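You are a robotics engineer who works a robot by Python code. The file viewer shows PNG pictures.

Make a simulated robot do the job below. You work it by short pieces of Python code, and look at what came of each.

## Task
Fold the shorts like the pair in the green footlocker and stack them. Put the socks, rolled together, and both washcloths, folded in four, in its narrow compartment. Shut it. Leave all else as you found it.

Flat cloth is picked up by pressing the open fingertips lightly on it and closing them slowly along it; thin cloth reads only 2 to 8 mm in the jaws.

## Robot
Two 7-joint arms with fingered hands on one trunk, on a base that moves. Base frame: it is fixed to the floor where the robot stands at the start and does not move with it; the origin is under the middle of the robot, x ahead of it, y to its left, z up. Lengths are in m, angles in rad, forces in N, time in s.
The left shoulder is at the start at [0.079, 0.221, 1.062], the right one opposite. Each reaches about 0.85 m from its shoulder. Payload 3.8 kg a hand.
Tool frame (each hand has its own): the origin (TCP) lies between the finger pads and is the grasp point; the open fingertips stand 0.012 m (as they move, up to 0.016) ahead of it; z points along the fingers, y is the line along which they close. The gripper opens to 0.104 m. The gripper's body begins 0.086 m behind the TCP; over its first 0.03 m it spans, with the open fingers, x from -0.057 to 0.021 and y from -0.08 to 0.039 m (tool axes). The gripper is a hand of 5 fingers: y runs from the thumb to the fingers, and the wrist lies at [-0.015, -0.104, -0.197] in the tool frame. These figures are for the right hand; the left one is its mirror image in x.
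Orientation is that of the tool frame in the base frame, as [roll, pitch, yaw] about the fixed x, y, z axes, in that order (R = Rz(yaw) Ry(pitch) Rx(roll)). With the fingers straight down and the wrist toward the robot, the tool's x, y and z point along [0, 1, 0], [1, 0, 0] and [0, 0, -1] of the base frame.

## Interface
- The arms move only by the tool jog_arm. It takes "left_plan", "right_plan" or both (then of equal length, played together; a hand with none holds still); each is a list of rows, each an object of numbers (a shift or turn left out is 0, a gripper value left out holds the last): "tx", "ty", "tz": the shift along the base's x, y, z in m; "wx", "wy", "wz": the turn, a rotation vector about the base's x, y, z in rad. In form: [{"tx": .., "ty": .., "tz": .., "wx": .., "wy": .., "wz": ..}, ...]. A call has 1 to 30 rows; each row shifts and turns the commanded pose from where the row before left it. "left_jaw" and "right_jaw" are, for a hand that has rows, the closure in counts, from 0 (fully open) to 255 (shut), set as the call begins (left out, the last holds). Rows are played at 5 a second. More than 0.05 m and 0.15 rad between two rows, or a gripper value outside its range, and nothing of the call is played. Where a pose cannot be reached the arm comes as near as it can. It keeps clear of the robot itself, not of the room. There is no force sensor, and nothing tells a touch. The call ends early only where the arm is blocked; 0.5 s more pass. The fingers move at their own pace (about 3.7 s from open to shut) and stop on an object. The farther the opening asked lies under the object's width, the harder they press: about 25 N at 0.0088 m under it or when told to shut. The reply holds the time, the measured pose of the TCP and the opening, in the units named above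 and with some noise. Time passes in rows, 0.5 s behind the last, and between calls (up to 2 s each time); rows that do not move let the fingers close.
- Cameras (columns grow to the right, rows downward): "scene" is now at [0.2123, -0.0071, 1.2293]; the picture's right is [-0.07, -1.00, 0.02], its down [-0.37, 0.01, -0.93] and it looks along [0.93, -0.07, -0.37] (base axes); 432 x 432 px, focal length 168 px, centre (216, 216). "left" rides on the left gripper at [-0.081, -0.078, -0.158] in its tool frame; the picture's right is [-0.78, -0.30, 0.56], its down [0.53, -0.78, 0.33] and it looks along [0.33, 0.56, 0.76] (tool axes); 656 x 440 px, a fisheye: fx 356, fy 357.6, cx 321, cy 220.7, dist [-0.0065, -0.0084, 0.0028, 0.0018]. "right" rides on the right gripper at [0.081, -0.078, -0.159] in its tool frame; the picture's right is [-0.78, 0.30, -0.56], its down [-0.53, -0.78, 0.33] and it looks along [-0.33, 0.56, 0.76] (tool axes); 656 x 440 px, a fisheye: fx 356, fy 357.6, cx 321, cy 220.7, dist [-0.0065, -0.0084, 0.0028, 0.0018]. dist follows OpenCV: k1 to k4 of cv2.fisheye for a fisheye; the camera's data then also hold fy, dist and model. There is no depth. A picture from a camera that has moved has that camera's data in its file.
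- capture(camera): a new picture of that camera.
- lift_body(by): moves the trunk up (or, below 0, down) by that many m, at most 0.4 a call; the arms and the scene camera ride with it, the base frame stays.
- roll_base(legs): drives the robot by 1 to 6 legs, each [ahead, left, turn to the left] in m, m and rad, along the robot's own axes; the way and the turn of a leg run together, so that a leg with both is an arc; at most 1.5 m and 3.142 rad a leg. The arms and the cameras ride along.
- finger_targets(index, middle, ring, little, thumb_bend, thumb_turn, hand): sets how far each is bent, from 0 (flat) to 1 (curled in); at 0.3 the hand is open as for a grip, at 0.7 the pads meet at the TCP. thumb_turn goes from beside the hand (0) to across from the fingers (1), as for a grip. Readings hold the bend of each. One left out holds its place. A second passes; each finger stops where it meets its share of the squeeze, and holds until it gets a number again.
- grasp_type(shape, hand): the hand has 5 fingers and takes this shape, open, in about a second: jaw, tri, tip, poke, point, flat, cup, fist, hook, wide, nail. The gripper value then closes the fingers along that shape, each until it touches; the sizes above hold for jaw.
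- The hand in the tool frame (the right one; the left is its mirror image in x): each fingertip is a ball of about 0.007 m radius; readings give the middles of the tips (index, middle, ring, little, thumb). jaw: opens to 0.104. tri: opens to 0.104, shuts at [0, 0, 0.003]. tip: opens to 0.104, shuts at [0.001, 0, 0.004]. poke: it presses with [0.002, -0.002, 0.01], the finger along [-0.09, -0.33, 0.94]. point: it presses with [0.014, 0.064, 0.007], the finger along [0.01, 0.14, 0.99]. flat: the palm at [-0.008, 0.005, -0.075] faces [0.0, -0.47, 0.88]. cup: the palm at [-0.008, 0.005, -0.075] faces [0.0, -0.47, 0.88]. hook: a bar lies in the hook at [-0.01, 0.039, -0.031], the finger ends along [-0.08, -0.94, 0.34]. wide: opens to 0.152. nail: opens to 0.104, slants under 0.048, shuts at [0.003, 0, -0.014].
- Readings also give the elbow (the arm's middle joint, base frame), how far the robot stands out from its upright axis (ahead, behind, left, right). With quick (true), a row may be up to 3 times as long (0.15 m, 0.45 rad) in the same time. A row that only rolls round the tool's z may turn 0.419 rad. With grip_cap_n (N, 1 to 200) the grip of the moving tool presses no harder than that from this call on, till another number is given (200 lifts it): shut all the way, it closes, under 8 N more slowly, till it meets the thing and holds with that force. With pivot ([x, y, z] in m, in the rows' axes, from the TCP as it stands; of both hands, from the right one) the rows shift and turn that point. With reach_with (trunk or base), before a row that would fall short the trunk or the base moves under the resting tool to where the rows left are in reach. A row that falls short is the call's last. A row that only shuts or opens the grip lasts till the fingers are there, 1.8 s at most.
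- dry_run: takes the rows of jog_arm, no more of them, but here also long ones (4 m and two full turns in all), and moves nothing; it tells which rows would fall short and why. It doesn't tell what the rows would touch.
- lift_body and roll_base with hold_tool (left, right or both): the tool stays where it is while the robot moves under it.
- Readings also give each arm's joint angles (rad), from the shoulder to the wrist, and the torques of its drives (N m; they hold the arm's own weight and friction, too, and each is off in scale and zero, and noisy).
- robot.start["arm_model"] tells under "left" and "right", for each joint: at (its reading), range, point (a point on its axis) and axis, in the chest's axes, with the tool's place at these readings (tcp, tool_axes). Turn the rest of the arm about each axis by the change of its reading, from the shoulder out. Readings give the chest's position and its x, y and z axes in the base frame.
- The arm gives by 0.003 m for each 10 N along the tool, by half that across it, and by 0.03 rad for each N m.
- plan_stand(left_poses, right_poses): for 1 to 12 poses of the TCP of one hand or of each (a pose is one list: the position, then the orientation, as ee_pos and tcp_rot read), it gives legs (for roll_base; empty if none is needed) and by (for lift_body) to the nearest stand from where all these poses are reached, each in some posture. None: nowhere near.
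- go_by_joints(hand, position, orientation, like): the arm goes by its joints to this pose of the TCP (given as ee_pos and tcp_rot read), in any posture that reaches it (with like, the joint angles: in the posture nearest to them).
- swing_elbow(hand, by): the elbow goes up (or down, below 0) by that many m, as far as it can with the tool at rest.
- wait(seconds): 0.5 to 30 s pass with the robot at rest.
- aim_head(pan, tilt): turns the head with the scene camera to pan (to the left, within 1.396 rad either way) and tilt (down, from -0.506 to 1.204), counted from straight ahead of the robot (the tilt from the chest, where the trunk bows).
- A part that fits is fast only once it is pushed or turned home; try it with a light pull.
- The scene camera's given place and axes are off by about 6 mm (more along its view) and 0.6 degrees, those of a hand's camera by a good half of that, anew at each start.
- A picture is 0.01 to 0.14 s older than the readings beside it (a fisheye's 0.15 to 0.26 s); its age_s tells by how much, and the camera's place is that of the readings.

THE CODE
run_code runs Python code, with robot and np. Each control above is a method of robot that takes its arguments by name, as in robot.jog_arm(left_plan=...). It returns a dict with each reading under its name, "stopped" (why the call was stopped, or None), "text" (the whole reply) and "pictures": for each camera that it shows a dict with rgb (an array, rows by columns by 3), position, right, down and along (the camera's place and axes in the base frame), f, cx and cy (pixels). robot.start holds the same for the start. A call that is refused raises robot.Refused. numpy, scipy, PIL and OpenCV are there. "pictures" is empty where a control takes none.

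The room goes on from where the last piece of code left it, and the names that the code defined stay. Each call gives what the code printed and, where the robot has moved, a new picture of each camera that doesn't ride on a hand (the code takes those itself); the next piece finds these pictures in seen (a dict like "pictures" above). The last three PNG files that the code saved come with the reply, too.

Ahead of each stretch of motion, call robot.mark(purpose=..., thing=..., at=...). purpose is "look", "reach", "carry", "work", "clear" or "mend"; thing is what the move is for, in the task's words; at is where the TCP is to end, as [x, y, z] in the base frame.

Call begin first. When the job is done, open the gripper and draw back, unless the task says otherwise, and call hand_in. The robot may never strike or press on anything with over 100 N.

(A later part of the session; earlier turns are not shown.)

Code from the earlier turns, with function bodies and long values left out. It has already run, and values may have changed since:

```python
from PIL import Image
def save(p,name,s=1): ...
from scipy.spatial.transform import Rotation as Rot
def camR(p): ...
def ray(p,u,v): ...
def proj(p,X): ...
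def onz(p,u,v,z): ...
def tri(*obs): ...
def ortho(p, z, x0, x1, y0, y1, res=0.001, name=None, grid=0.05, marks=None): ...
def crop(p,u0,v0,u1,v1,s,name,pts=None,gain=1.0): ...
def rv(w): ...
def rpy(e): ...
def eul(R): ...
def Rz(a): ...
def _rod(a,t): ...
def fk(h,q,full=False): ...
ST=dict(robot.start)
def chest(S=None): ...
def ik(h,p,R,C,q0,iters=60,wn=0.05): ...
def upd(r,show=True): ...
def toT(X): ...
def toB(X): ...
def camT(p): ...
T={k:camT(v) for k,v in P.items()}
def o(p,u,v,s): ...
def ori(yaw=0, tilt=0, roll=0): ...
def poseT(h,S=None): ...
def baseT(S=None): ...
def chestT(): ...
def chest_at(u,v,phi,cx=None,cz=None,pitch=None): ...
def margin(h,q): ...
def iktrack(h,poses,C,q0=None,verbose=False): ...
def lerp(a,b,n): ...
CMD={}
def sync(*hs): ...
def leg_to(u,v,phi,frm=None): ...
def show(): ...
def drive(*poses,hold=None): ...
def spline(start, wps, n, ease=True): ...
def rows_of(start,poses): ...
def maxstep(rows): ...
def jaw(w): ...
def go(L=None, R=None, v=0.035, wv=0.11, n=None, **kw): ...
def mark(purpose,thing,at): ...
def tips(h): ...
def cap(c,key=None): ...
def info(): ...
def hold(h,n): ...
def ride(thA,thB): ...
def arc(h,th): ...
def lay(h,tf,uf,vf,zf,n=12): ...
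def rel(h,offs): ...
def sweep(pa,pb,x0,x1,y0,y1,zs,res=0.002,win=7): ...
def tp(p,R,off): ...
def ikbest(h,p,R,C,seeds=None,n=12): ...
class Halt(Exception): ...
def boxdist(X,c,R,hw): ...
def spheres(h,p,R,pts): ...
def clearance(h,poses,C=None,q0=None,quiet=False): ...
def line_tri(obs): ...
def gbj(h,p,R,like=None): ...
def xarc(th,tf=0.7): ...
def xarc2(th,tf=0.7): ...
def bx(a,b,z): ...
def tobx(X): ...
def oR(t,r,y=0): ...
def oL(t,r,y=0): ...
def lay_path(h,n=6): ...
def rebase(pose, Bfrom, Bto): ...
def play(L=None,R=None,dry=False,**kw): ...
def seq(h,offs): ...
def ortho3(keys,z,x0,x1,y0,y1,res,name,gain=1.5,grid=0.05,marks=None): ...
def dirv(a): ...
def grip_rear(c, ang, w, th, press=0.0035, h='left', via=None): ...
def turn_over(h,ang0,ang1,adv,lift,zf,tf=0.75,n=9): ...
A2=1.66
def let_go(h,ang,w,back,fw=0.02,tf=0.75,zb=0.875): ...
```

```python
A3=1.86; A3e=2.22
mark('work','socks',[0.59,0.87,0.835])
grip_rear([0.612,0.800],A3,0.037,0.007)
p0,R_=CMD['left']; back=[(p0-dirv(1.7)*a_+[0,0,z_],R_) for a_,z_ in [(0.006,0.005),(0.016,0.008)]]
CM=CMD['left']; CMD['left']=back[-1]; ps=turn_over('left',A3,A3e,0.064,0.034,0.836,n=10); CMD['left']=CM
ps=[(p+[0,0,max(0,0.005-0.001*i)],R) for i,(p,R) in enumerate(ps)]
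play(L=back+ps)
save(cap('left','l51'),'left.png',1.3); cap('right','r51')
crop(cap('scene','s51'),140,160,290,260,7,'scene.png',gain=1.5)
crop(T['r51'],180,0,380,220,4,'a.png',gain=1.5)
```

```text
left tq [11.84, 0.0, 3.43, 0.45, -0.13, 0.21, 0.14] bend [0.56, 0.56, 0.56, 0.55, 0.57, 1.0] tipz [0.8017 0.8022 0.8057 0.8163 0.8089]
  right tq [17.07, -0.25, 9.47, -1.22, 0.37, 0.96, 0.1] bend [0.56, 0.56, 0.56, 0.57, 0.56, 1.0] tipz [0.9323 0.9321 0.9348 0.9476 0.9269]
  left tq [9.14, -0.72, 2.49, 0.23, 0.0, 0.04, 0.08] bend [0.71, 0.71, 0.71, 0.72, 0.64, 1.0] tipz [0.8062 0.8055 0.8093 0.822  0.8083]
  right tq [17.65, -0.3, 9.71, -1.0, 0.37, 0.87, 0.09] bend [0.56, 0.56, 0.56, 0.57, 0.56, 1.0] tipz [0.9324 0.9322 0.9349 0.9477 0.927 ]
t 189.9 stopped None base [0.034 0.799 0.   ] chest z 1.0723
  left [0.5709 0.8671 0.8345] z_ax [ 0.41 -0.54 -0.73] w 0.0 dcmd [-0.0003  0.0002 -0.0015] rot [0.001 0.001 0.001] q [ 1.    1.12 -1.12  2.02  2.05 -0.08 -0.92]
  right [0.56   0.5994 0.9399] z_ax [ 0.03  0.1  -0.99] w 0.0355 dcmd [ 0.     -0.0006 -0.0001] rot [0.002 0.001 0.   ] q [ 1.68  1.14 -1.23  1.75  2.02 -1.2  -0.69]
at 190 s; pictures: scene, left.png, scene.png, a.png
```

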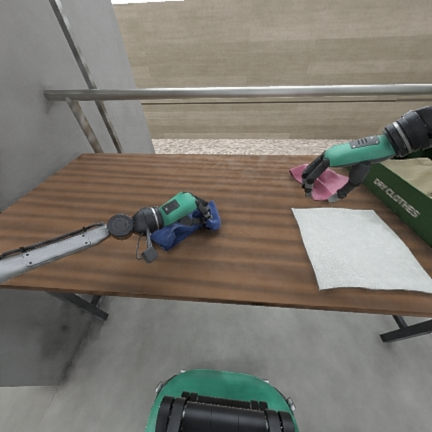

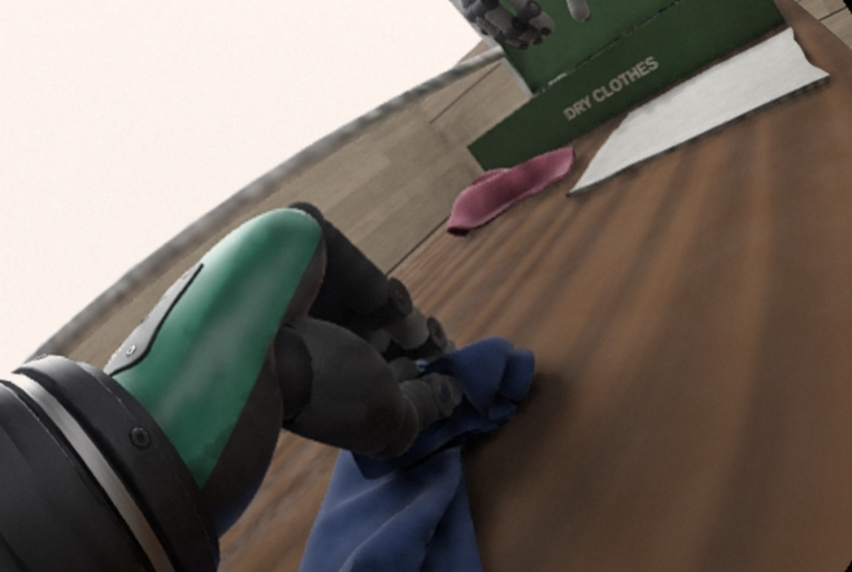

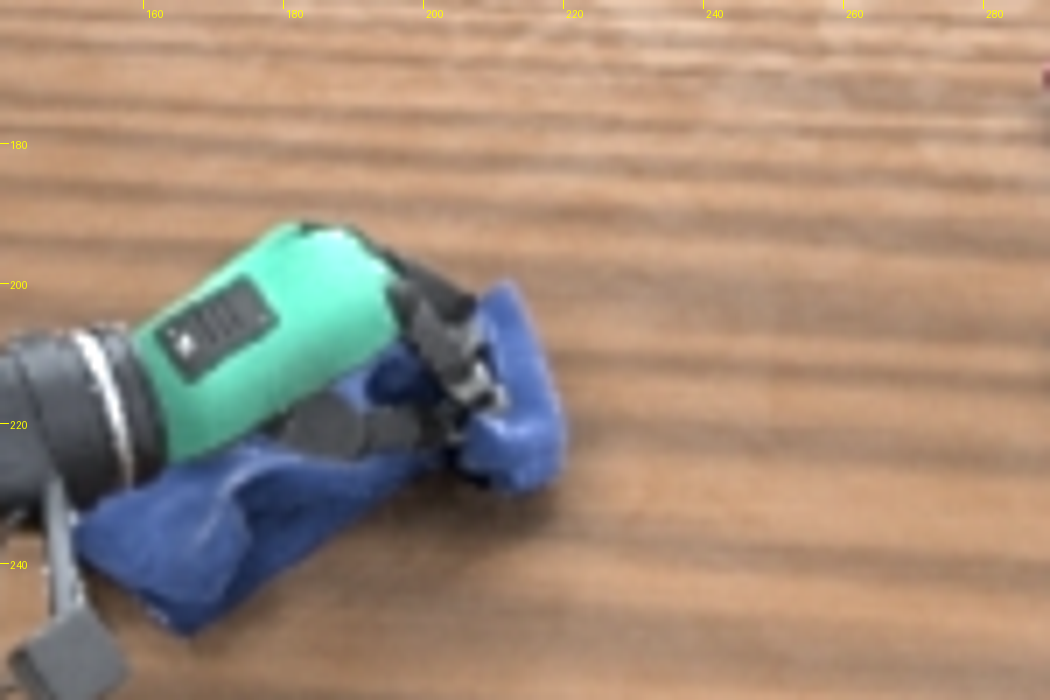

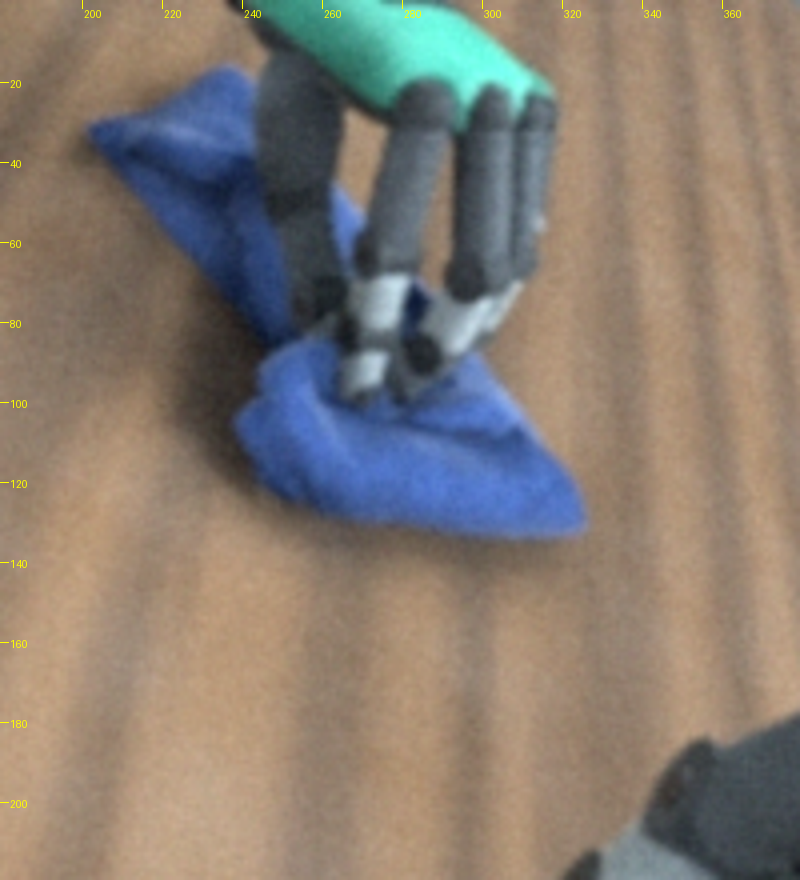

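```python
def let_go(h,ang,w,back,fw=0.012,tf=0.75,zb=0.88,yaw2=None):
    p0,_=CMD[h]; d=dirv(ang); yaw=ang-np.pi
    ps=[(p0+d*a_+[0,0,z_],ori(yaw=yaw,tilt=tf*t_)) for a_,z_,t_ in [(0,0.002,0.99),(0.1*fw,0.005,0.93),(0.4*fw,0.007,0.82),(0.8*fw,0.011,0.68),(fw,0.022,0.52)]]
    ps+=spline(ps[-1],[(np.r_[(p0+d*back)[:2],zb],ori(yaw=yaw if yaw2 is None else yaw2))],4,ease=False)
    play(**{('L' if h=='left' else 'R'):ps,('lw' if h=='left' else 'rw'):w})
let_go('left',A3e,0.042,-0.01)
save(cap('left','l52'),'left.png',1.3); cap('right','r52')
crop(cap('scene','s52'),140,160,290,260,7,'scene.png',gain=1.5)
ortho3(['l52','r52','s52'],0.815,0.44,0.72,0.75,1.05,0.0007,'a.png')
```

```text
t 192.7 stopped None base [0.034 0.799 0.   ] chest z 1.0732
  left [0.5773 0.8586 0.8778] z_ax [-0.  0. -1.] w 0.042 dcmd [-0.     -0.0003 -0.0022] rot [0.002 0.004 0.002] q [ 2.43  0.66 -2.29  1.84  1.98 -0.54  0.01]
  right [0.5602 0.5992 0.9397] z_ax [ 0.03  0.1  -0.99] w 0.0355 dcmd [ 0.0002 -0.0008 -0.0003] rot [0.002 0.001 0.001] q [ 1.68  1.14 -1.23  1.75  2.02 -1.2  -0.7 ]
at 193 s; pictures: scene, left.png, scene.png, a.png
```

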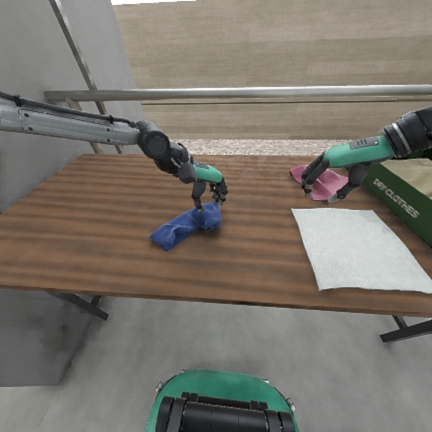

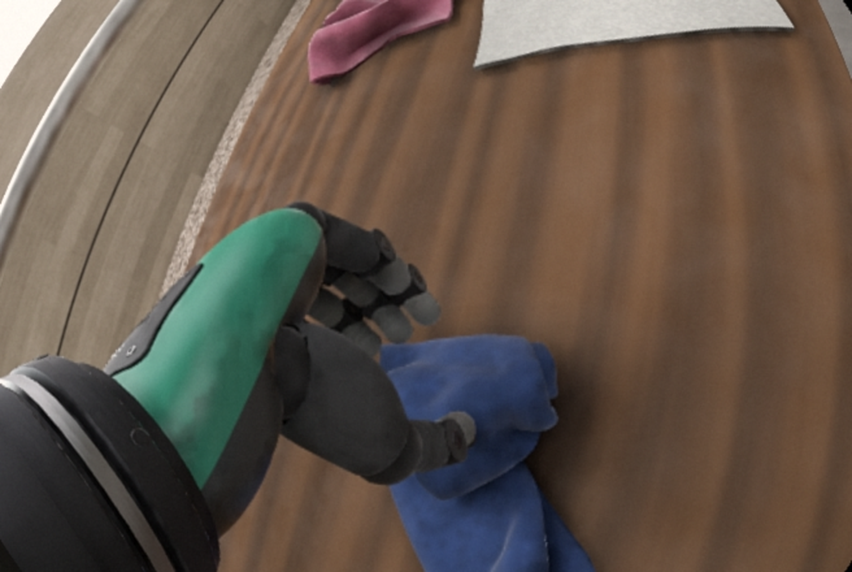

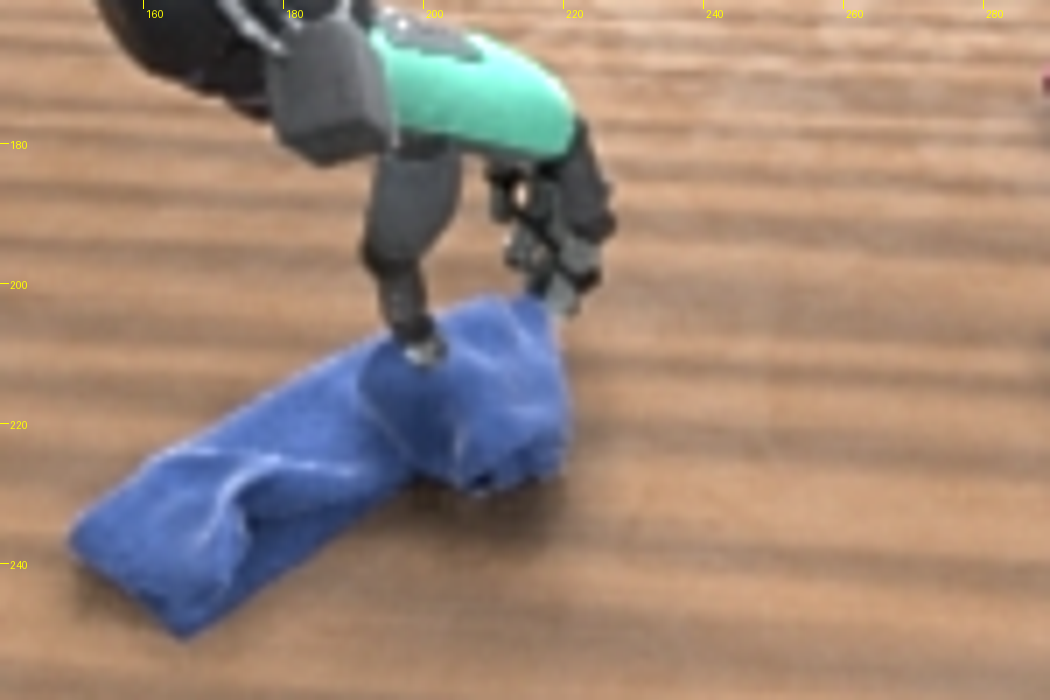

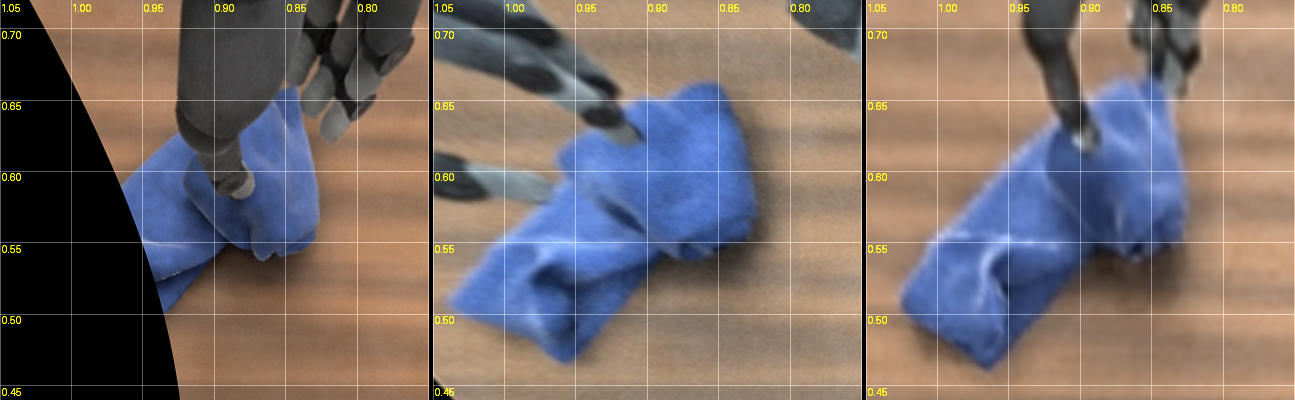

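```python
A4=1.95; A4e=2.35
mark('work','socks',[0.555,0.915,0.84])
grip_rear([0.612,0.832],A4,0.042,0.008)
play(L=turn_over('left',A4+0.1,A4e,0.066,0.036,0.84,n=10))
save(cap('left','l53'),'left.png',1.3); cap('right','r53')
crop(cap('scene','s53'),130,160,280,260,7,'scene.png',gain=1.5)
crop(T['r53'],160,0,360,200,4,'a.png',gain=1.5)
```

```text
left tq [10.2, -0.92, 2.19, -1.78, -0.29, 0.14, 0.07] bend [0.54, 0.54, 0.54, 0.54, 0.53, 1.0] tipz [0.8005 0.801  0.8044 0.8169 0.8097]
  right tq [17.35, -0.42, 9.41, -0.97, 0.36, 1.0, 0.1] bend [0.56, 0.56, 0.56, 0.57, 0.56, 1.0] tipz [0.9325 0.9323 0.935  0.9478 0.9271]
  left tq [7.93, -1.01, 1.14, -0.72, -0.26, -0.07, 0.02] bend [0.7, 0.71, 0.71, 0.72, 0.62, 1.0] tipz [0.8054 0.8063 0.8087 0.8224 0.8098]
  right tq [18.03, -0.24, 9.75, -1.0, 0.34, 0.9, 0.1] bend [0.56, 0.56, 0.56, 0.57, 0.56, 1.0] tipz [0.9326 0.9324 0.9351 0.9479 0.9272]
Traceback (most recent call last):
  File "code83", line 5, in <module>
    play(L=turn_over('left',A4+0.1,A4e,0.066,0.036,0.84,n=10))
    ~~~~^^^^^^^^^^^^^^^^^^^^^^^^^^^^^^^^^^^^^^^^^^^^^^^^^^^^^^
  File "code57", line 10, in play
    return _play2(L=L,R=R,dry=dry,**kw)
  File "code43", line 34, in play
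    r=_play(L=L,R=R,dry=dry,**kw)
  File "code12", line 53, in play
    r=robot.jog_arm(**a,**kw); upd(r,False)
Refused: row 1 steps farther than a row can; nothing moved
at 197 s; pictures: scene
```

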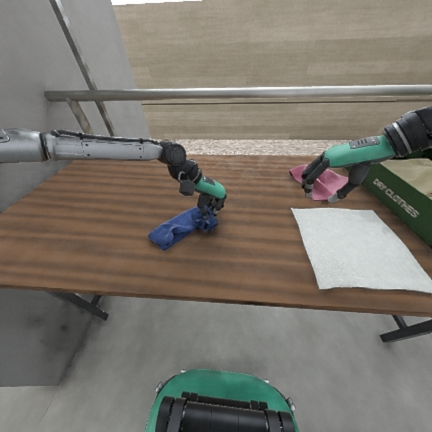

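```python
def turn_over(h,dang,ang1,adv,lift,zf,tf=0.75,n=10):
    p0,R0_=CMD[h]; out=[]; d=dirv(dang); Rf=ori(yaw=ang1-np.pi,tilt=tf); w=Rot.from_matrix(Rf@R0_.T).as_rotvec()
    for k in range(1,n+1):
        s=k/n; s=s-0.3*np.sin(2*np.pi*s)/(2*np.pi); th=s*np.pi
        p=p0+d*adv*(1-np.cos(th))/2; p[2]=0.813+(zf-0.813)*s+lift*np.sin(th)
        out.append((p,rv(w*s)@R0_))
    return out
play(L=turn_over('left',2.25,A4e,0.066,0.036,0.84,n=10))
save(cap('left','l53'),'left.png',1.3); cap('right','r53')
crop(cap('scene','s53'),130,160,280,260,7,'scene.png',gain=1.5)
crop(T['r53'],160,0,360,200,4,'a.png',gain=1.5)
```

```text
t 200.0 stopped None base [0.034 0.799 0.   ] chest z 1.0725
  left [0.5521 0.9114 0.8392] z_ax [ 0.48 -0.48 -0.73] w 0.0 dcmd [-0.0007 -0.0003 -0.0008] rot [ 0.005 -0.003  0.001] q [ 0.69  1.25 -0.85  2.17  0.42 -0.05  0.7 ]
  right [0.5599 0.5994 0.9402] z_ax [ 0.03  0.1  -0.99] w 0.0355 dcmd [-0.0001 -0.0006  0.0002] rot [0.002 0.001 0.   ] q [ 1.68  1.14 -1.23  1.75  2.02 -1.2  -0.69]
at 200 s; pictures: scene, left.png, scene.png, a.png
```

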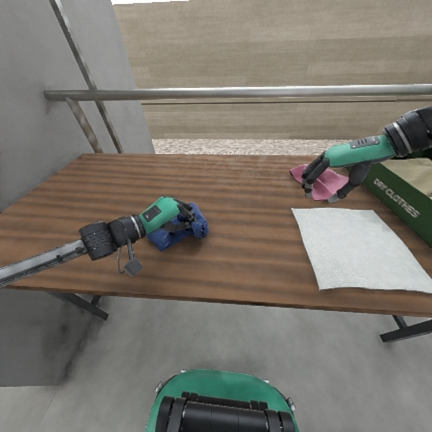

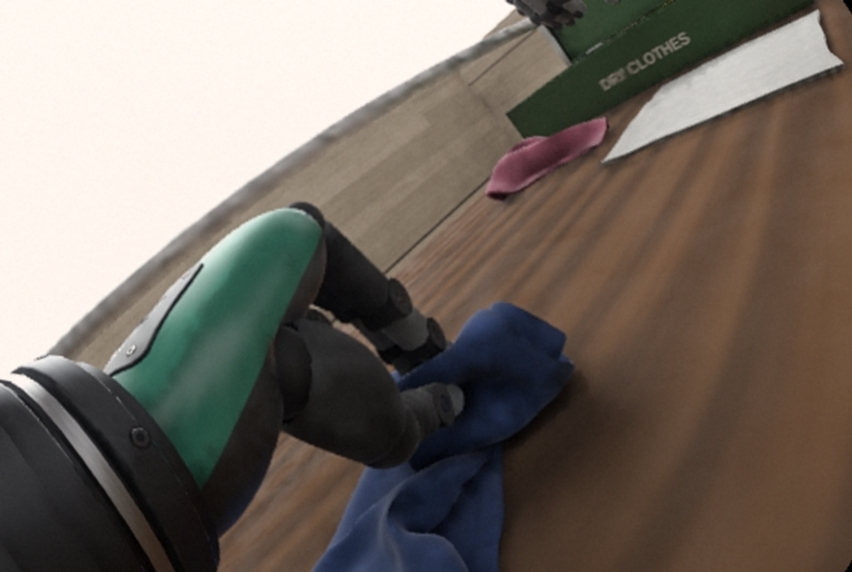

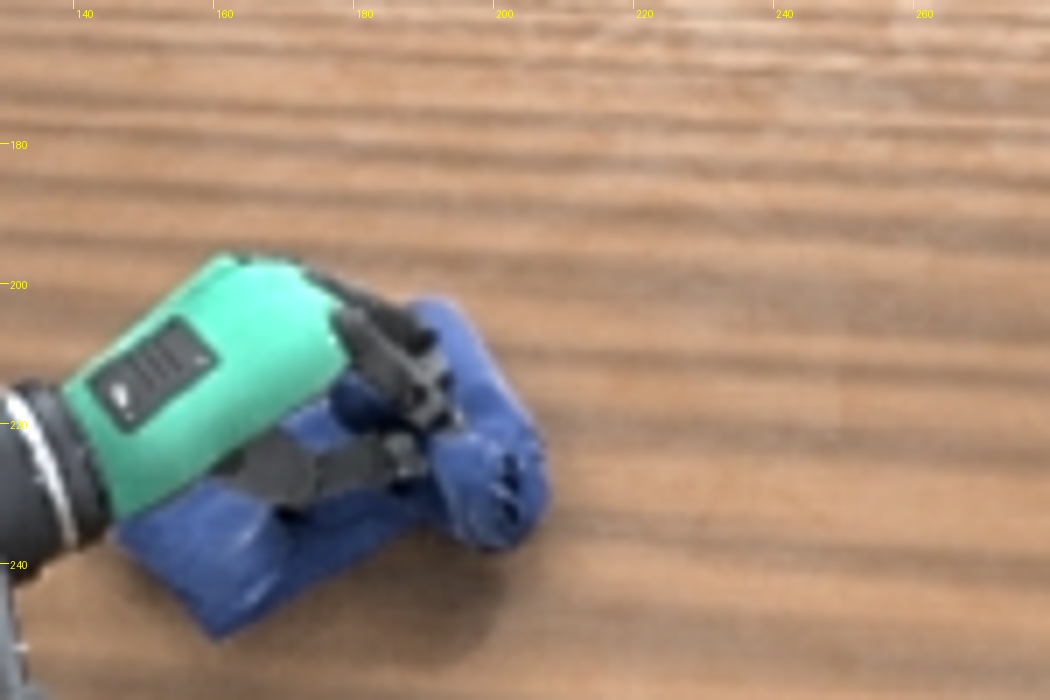

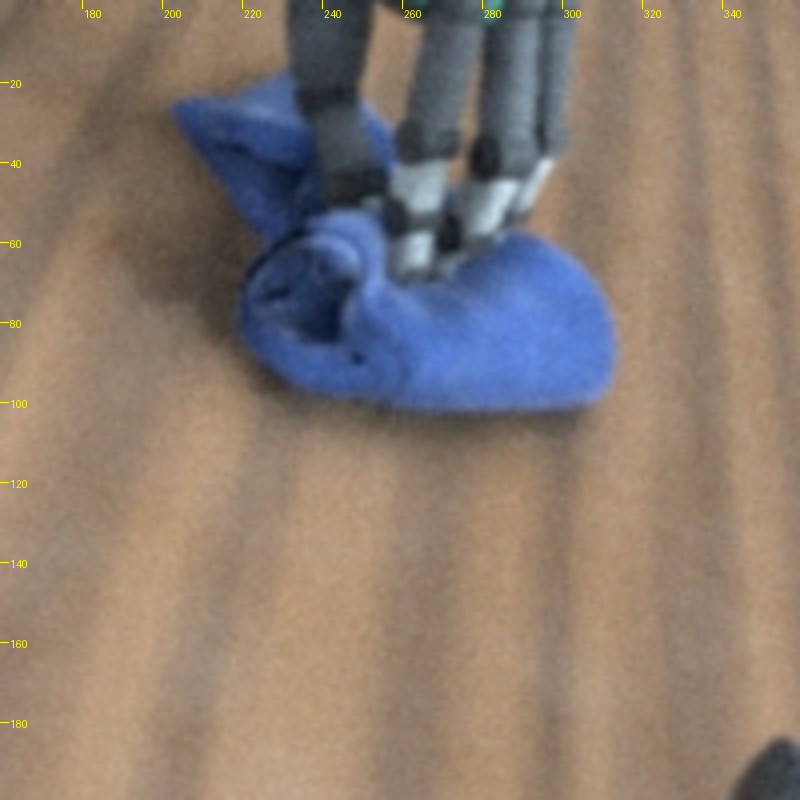

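```python
let_go('left',A4e,0.046,-0.012,zb=0.885)
save(cap('left','l54'),'left.png',1.3); cap('right','r54')
crop(cap('scene','s54'),130,160,280,260,7,'scene.png',gain=1.5)
ortho3(['l54','r54','s54'],0.818,0.42,0.70,0.78,1.08,0.0007,'a.png')
```

```text
t 202.3 stopped None base [0.034 0.799 0.   ] chest z 1.0718
  left [0.5609 0.903  0.8834] z_ax [-0.  0. -1.] w 0.0466 dcmd [-0.0003 -0.0002 -0.0016] rot [ 0.004  0.001 -0.   ] q [ 1.81  0.98 -1.51  1.98  1.44 -1.    0.24]
  right [0.56   0.5995 0.94  ] z_ax [ 0.03  0.1  -0.99] w 0.0355 dcmd [ 0.     -0.0005  0.    ] rot [0.002 0.001 0.001] q [ 1.68  1.14 -1.23  1.75  2.02 -1.2  -0.69]
at 202 s; pictures: scene, left.png, scene.png, a.png
```

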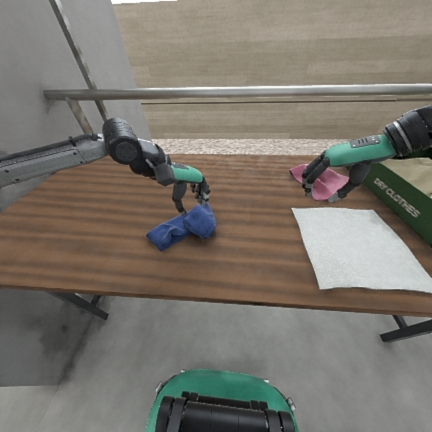

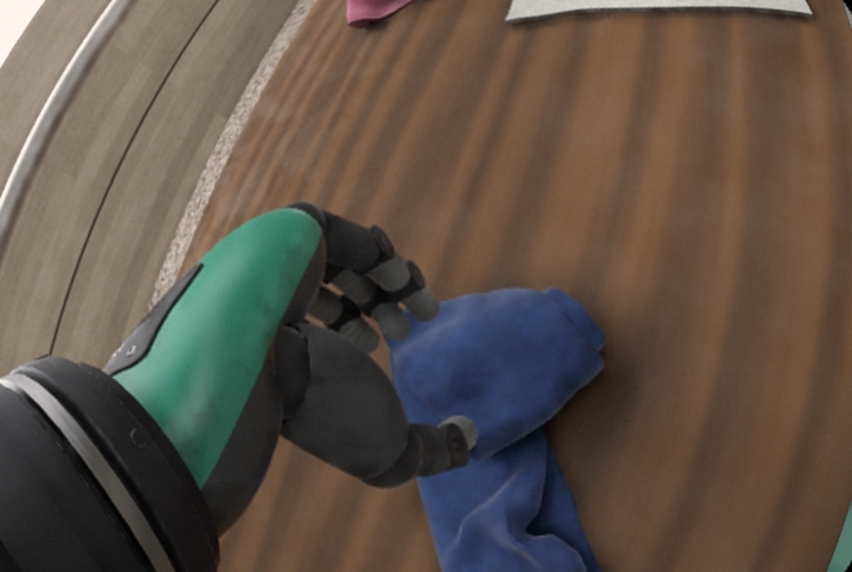

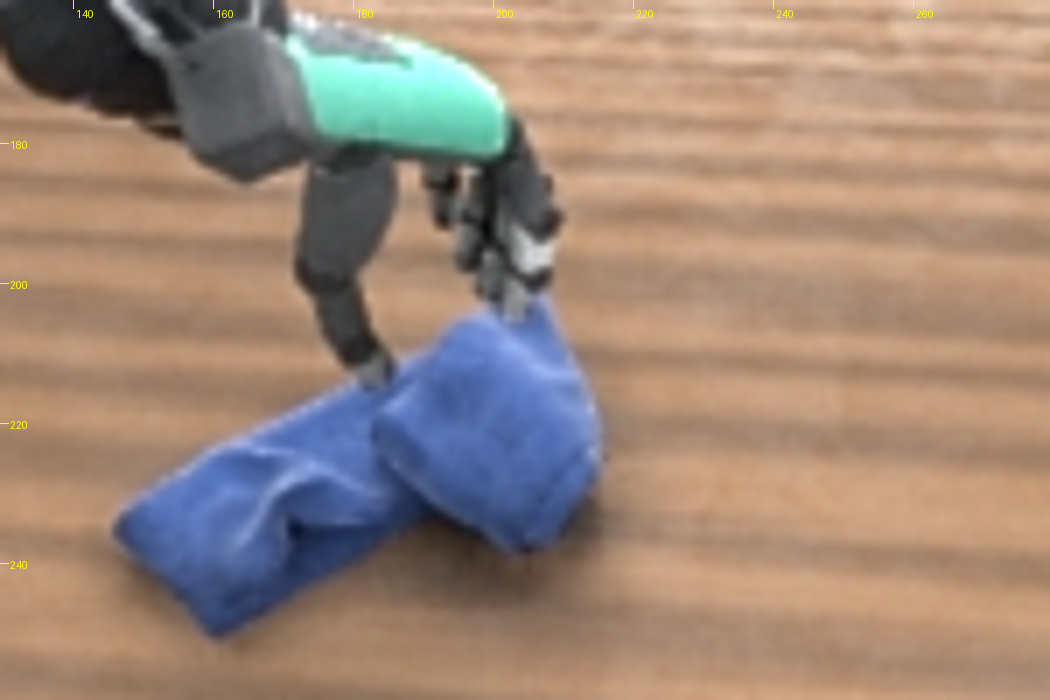

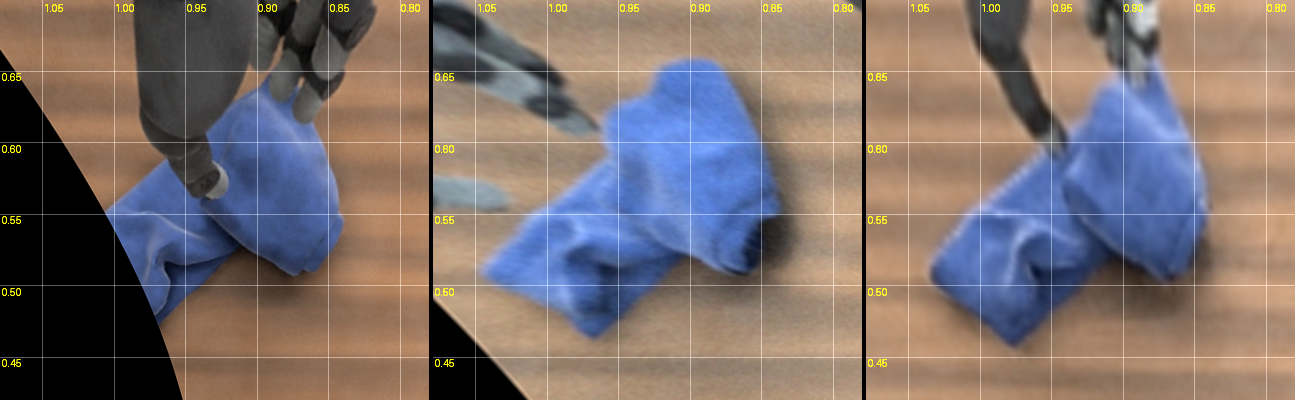

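```python
A5=2.08
mark('work','socks',[0.52,0.96,0.84])
grip_rear([0.592,0.855],A5,0.052,0.010)
play(L=turn_over('left',2.2,2.33,0.09,0.048,0.842,n=11))
save(cap('left','l55'),'left.png',1.3); cap('right','r55')
crop(cap('scene','s55'),120,170,270,270,7,'scene.png',gain=1.5)
crop(T['r55'],150,0,350,160,4.5,'a.png',gain=1.5)
```

```text
left tq [9.34, 0.1, 3.32, 0.47, -0.07, 0.09, 0.14] bend [0.51, 0.5, 0.5, 0.5, 0.5, 1.0] tipz [0.8002 0.7993 0.8036 0.8156 0.8107]
  right tq [17.2, -0.57, 9.35, -1.26, 0.37, 1.0, 0.09] bend [0.56, 0.56, 0.56, 0.57, 0.56, 1.0] tipz [0.9324 0.9322 0.9349 0.9477 0.927 ]
  left tq [8.6, -0.08, 2.27, 0.07, -0.3, -0.07, 0.03] bend [0.7, 0.71, 0.71, 0.72, 0.62, 1.0] tipz [0.8055 0.8047 0.8092 0.8222 0.81  ]
  right tq [18.01, -0.23, 9.64, -0.84, 0.33, 0.89, 0.1] bend [0.56, 0.56, 0.56, 0.57, 0.56, 1.0] tipz [0.9323 0.9321 0.9348 0.9476 0.9269]
t 210.9 stopped None base [0.034 0.799 0.   ] chest z 1.0733
  left [0.5135 0.9612 0.841 ] z_ax [ 0.47 -0.49 -0.73] w 0.0 dcmd [ 0.0001 -0.0001 -0.001 ] rot [-0.001  0.005  0.002] q [-0.09  0.81  0.11  2.23  1.64 -0.55 -0.81]
  right [0.5597 0.599  0.94  ] z_ax [ 0.03  0.1  -0.99] w 0.0355 dcmd [-0.0003 -0.001   0.    ] rot [0.002 0.001 0.001] q [ 1.68  1.14 -1.23  1.75  2.02 -1.2  -0.7 ]
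at 211 s; pictures: scene, left.png, scene.png, a.png
```

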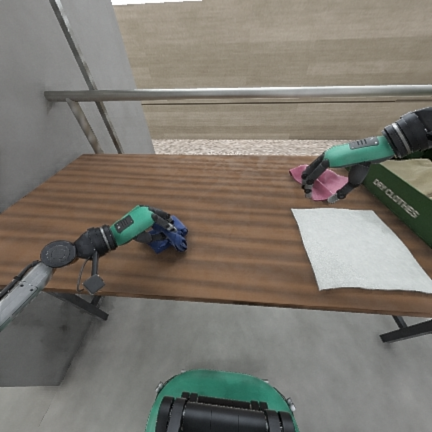

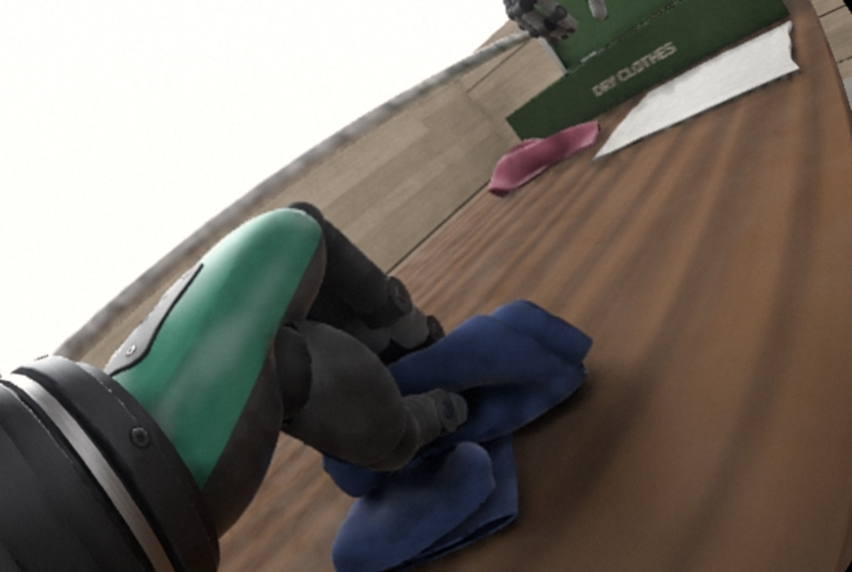

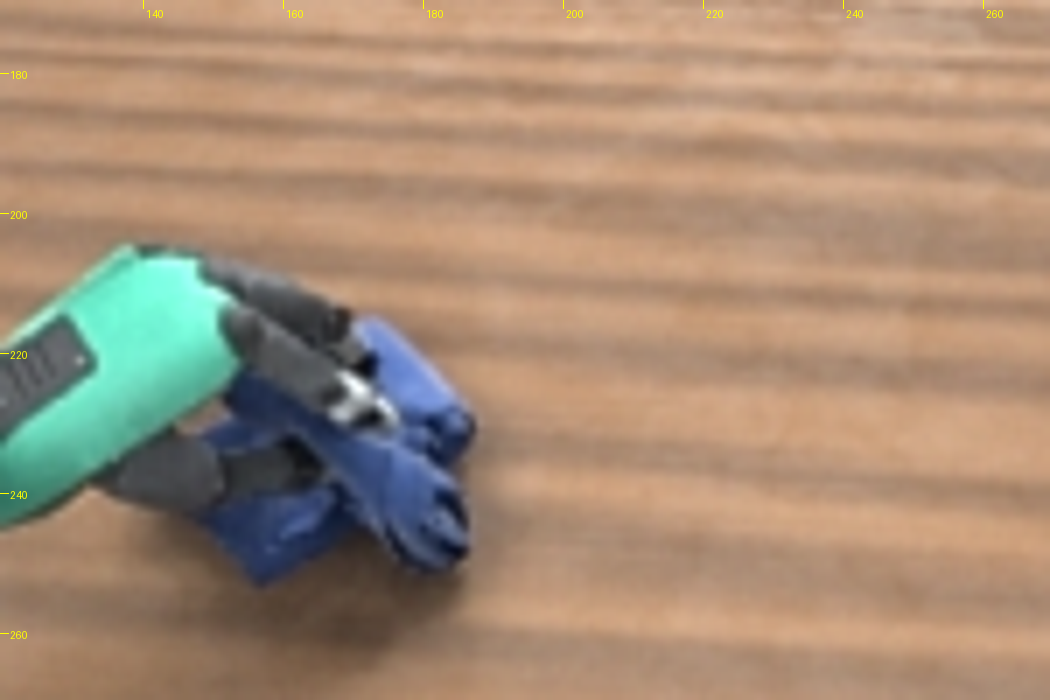

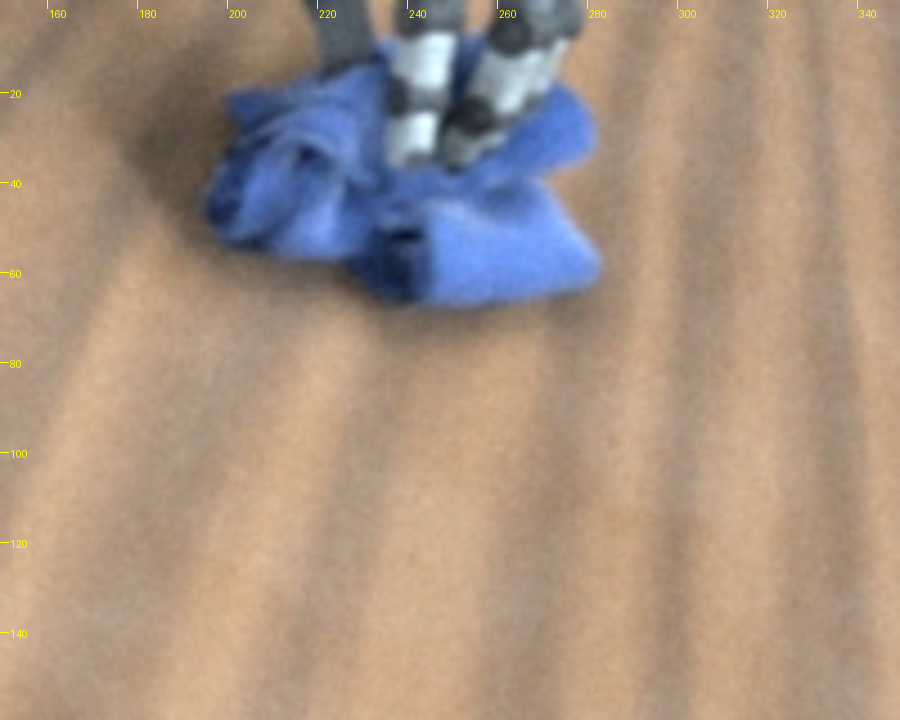

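```python
print(toT(ST['left_elbow']))
mark('work','socks',[0.555,0.948,0.84])
go(L=[([0.533,0.957,0.848],ori(yaw=2.35-np.pi,tilt=0.78)),([0.555,0.948,0.839],ori(yaw=2.37-np.pi,tilt=0.8))],v=0.012)
save(cap('left','l56'),'left.png',1.3); cap('right','r56')
crop(cap('scene','s56'),120,170,270,270,7,'scene.png',gain=1.5)
crop(T['r56'],170,0,370,160,4.5,'a.png',gain=1.5)
```

```text
[0.07322094 1.23414469 0.867     ]
t 212.7 stopped None base [0.034 0.799 0.   ] chest z 1.0732
  left [0.555  0.9485 0.8377] z_ax [ 0.51 -0.5  -0.7 ] w 0.0 dcmd [ 0.      0.0005 -0.0013] rot [ 0.006  0.005 -0.001] q [ 0.1   0.76 -0.05  2.12  1.57 -0.5  -0.79]
  right [0.5599 0.5991 0.9397] z_ax [ 0.03  0.1  -0.99] w 0.0355 dcmd [-0.0001 -0.0009 -0.0003] rot [0.002 0.001 0.001] q [ 1.68  1.14 -1.23  1.75  2.02 -1.2  -0.7 ]
at 213 s; pictures: scene, left.png, scene.png, a.png
```

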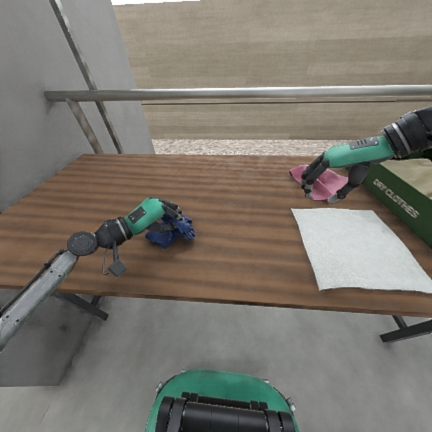

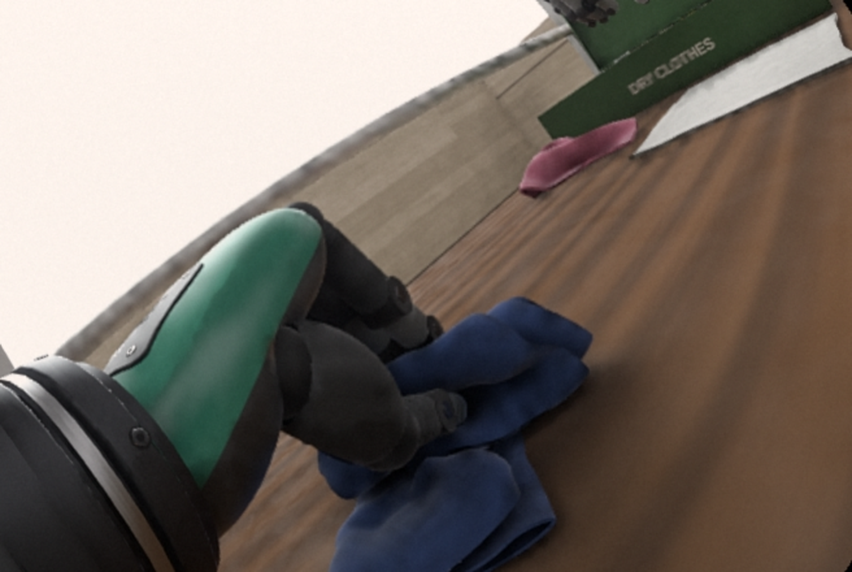

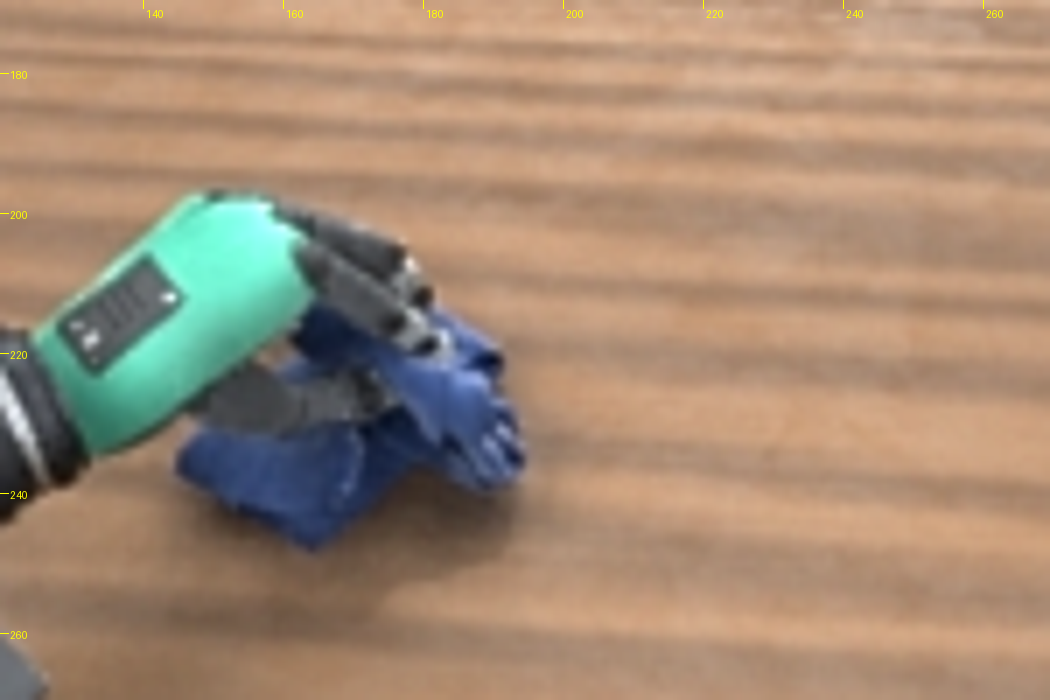

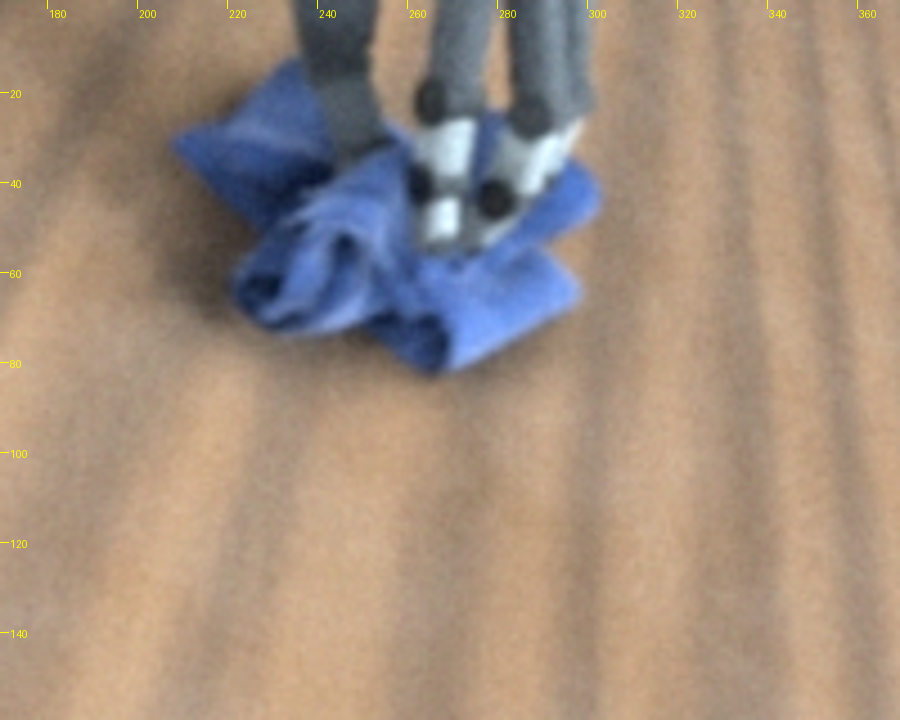

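```python
for c,k in [('scene','s57'),('left','l57'),('right','r57')]: cap(c,k)
crop(T['s57'],100,100,300,300,4,'a.png')
save(T['l57'],'b.png',1.5); save(T['r57'],'c.png',1.5)
show(); info()
```

```text
t 212.7 stopped None base [0.034 0.799 0.   ] chest z 1.0732
  left [0.555  0.9485 0.8377] z_ax [ 0.51 -0.5  -0.7 ] w 0.0 dcmd [ 0.      0.0005 -0.0013] rot [ 0.006  0.005 -0.001] q [ 0.1   0.76 -0.05  2.12  1.57 -0.5  -0.79]
  right [0.5599 0.5991 0.9397] z_ax [ 0.03  0.1  -0.99] w 0.0355 dcmd [-0.0001 -0.0009 -0.0003] rot [0.002 0.001 0.001] q [ 1.68  1.14 -1.23  1.75  2.02 -1.2  -0.7 ]
  left tq [4.68, 5.43, 3.5, 5.31, 0.06, 0.68, 0.13] bend [0.68, 0.7, 0.71, 0.72, 0.62, 1.0] tipz [0.8297 0.8292 0.8307 0.8406 0.8138]
  right tq [17.51, -0.38, 9.67, -1.24, 0.39, 0.91, 0.1] bend [0.56, 0.56, 0.56, 0.57, 0.56, 1.0] tipz [0.9318 0.9315 0.9342 0.947  0.9264]
at 213 s; pictures: a.png, b.png, c.png
```

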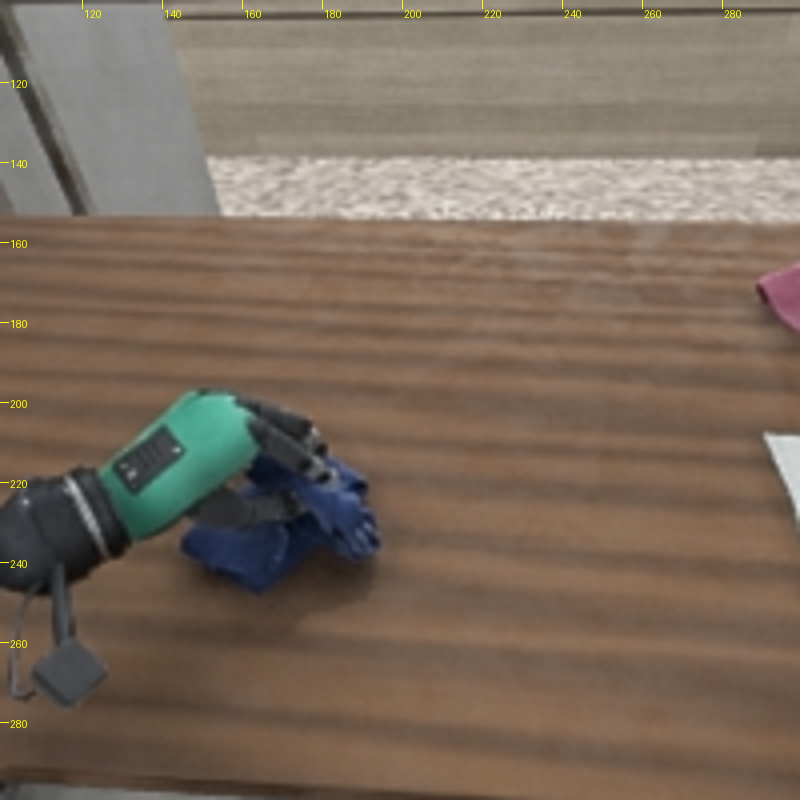

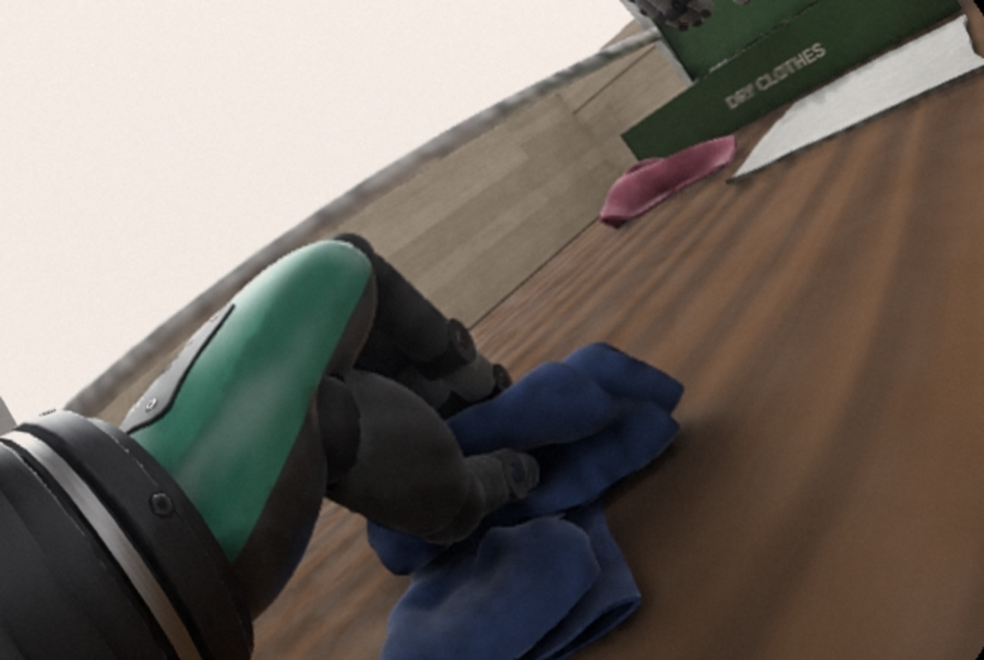

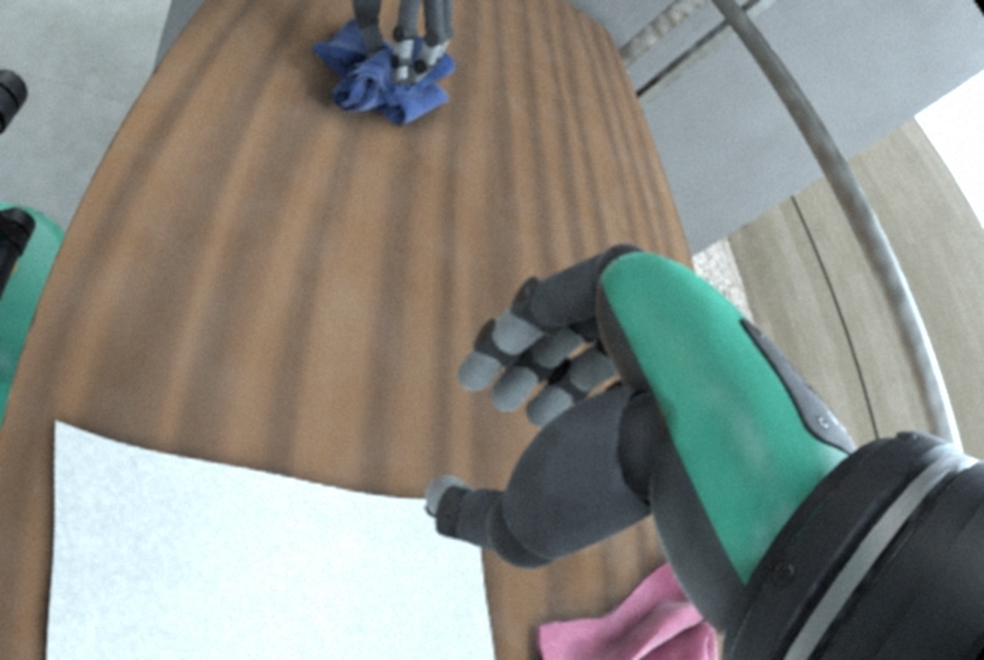

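```python
mark('work','socks',[0.564,0.939,0.885])
let_go('left',2.37,0.046,-0.012,tf=0.8,zb=0.885)
for c,k in [('scene','s58'),('left','l58'),('right','r58')]: cap(c,k)
ortho3(['s58','l58','r58'],0.82,0.42,0.68,0.82,1.08,0.0006,'a.png')
save(T['l58'],'b.png',1.5); crop(T['r58'],170,0,350,130,5,'c.png')
```

```text
t 215.7 stopped None base [0.034 0.799 0.   ] chest z 1.0732
  left [0.5645 0.9396 0.883 ] z_ax [-0.  0. -1.] w 0.0473 dcmd [ 0.0009 -0.0001 -0.002 ] rot [0.004 0.004 0.001] q [ 1.01  0.76 -0.55  1.97  1.14 -1.47  0.03]
  right [0.56   0.5994 0.9397] z_ax [ 0.03  0.1  -0.99] w 0.0355 dcmd [ 0.     -0.0006 -0.0003] rot [0.002 0.001 0.001] q [ 1.68  1.14 -1.23  1.75  2.02 -1.2  -0.7 ]
at 216 s; pictures: scene, a.png, b.png, c.png
```

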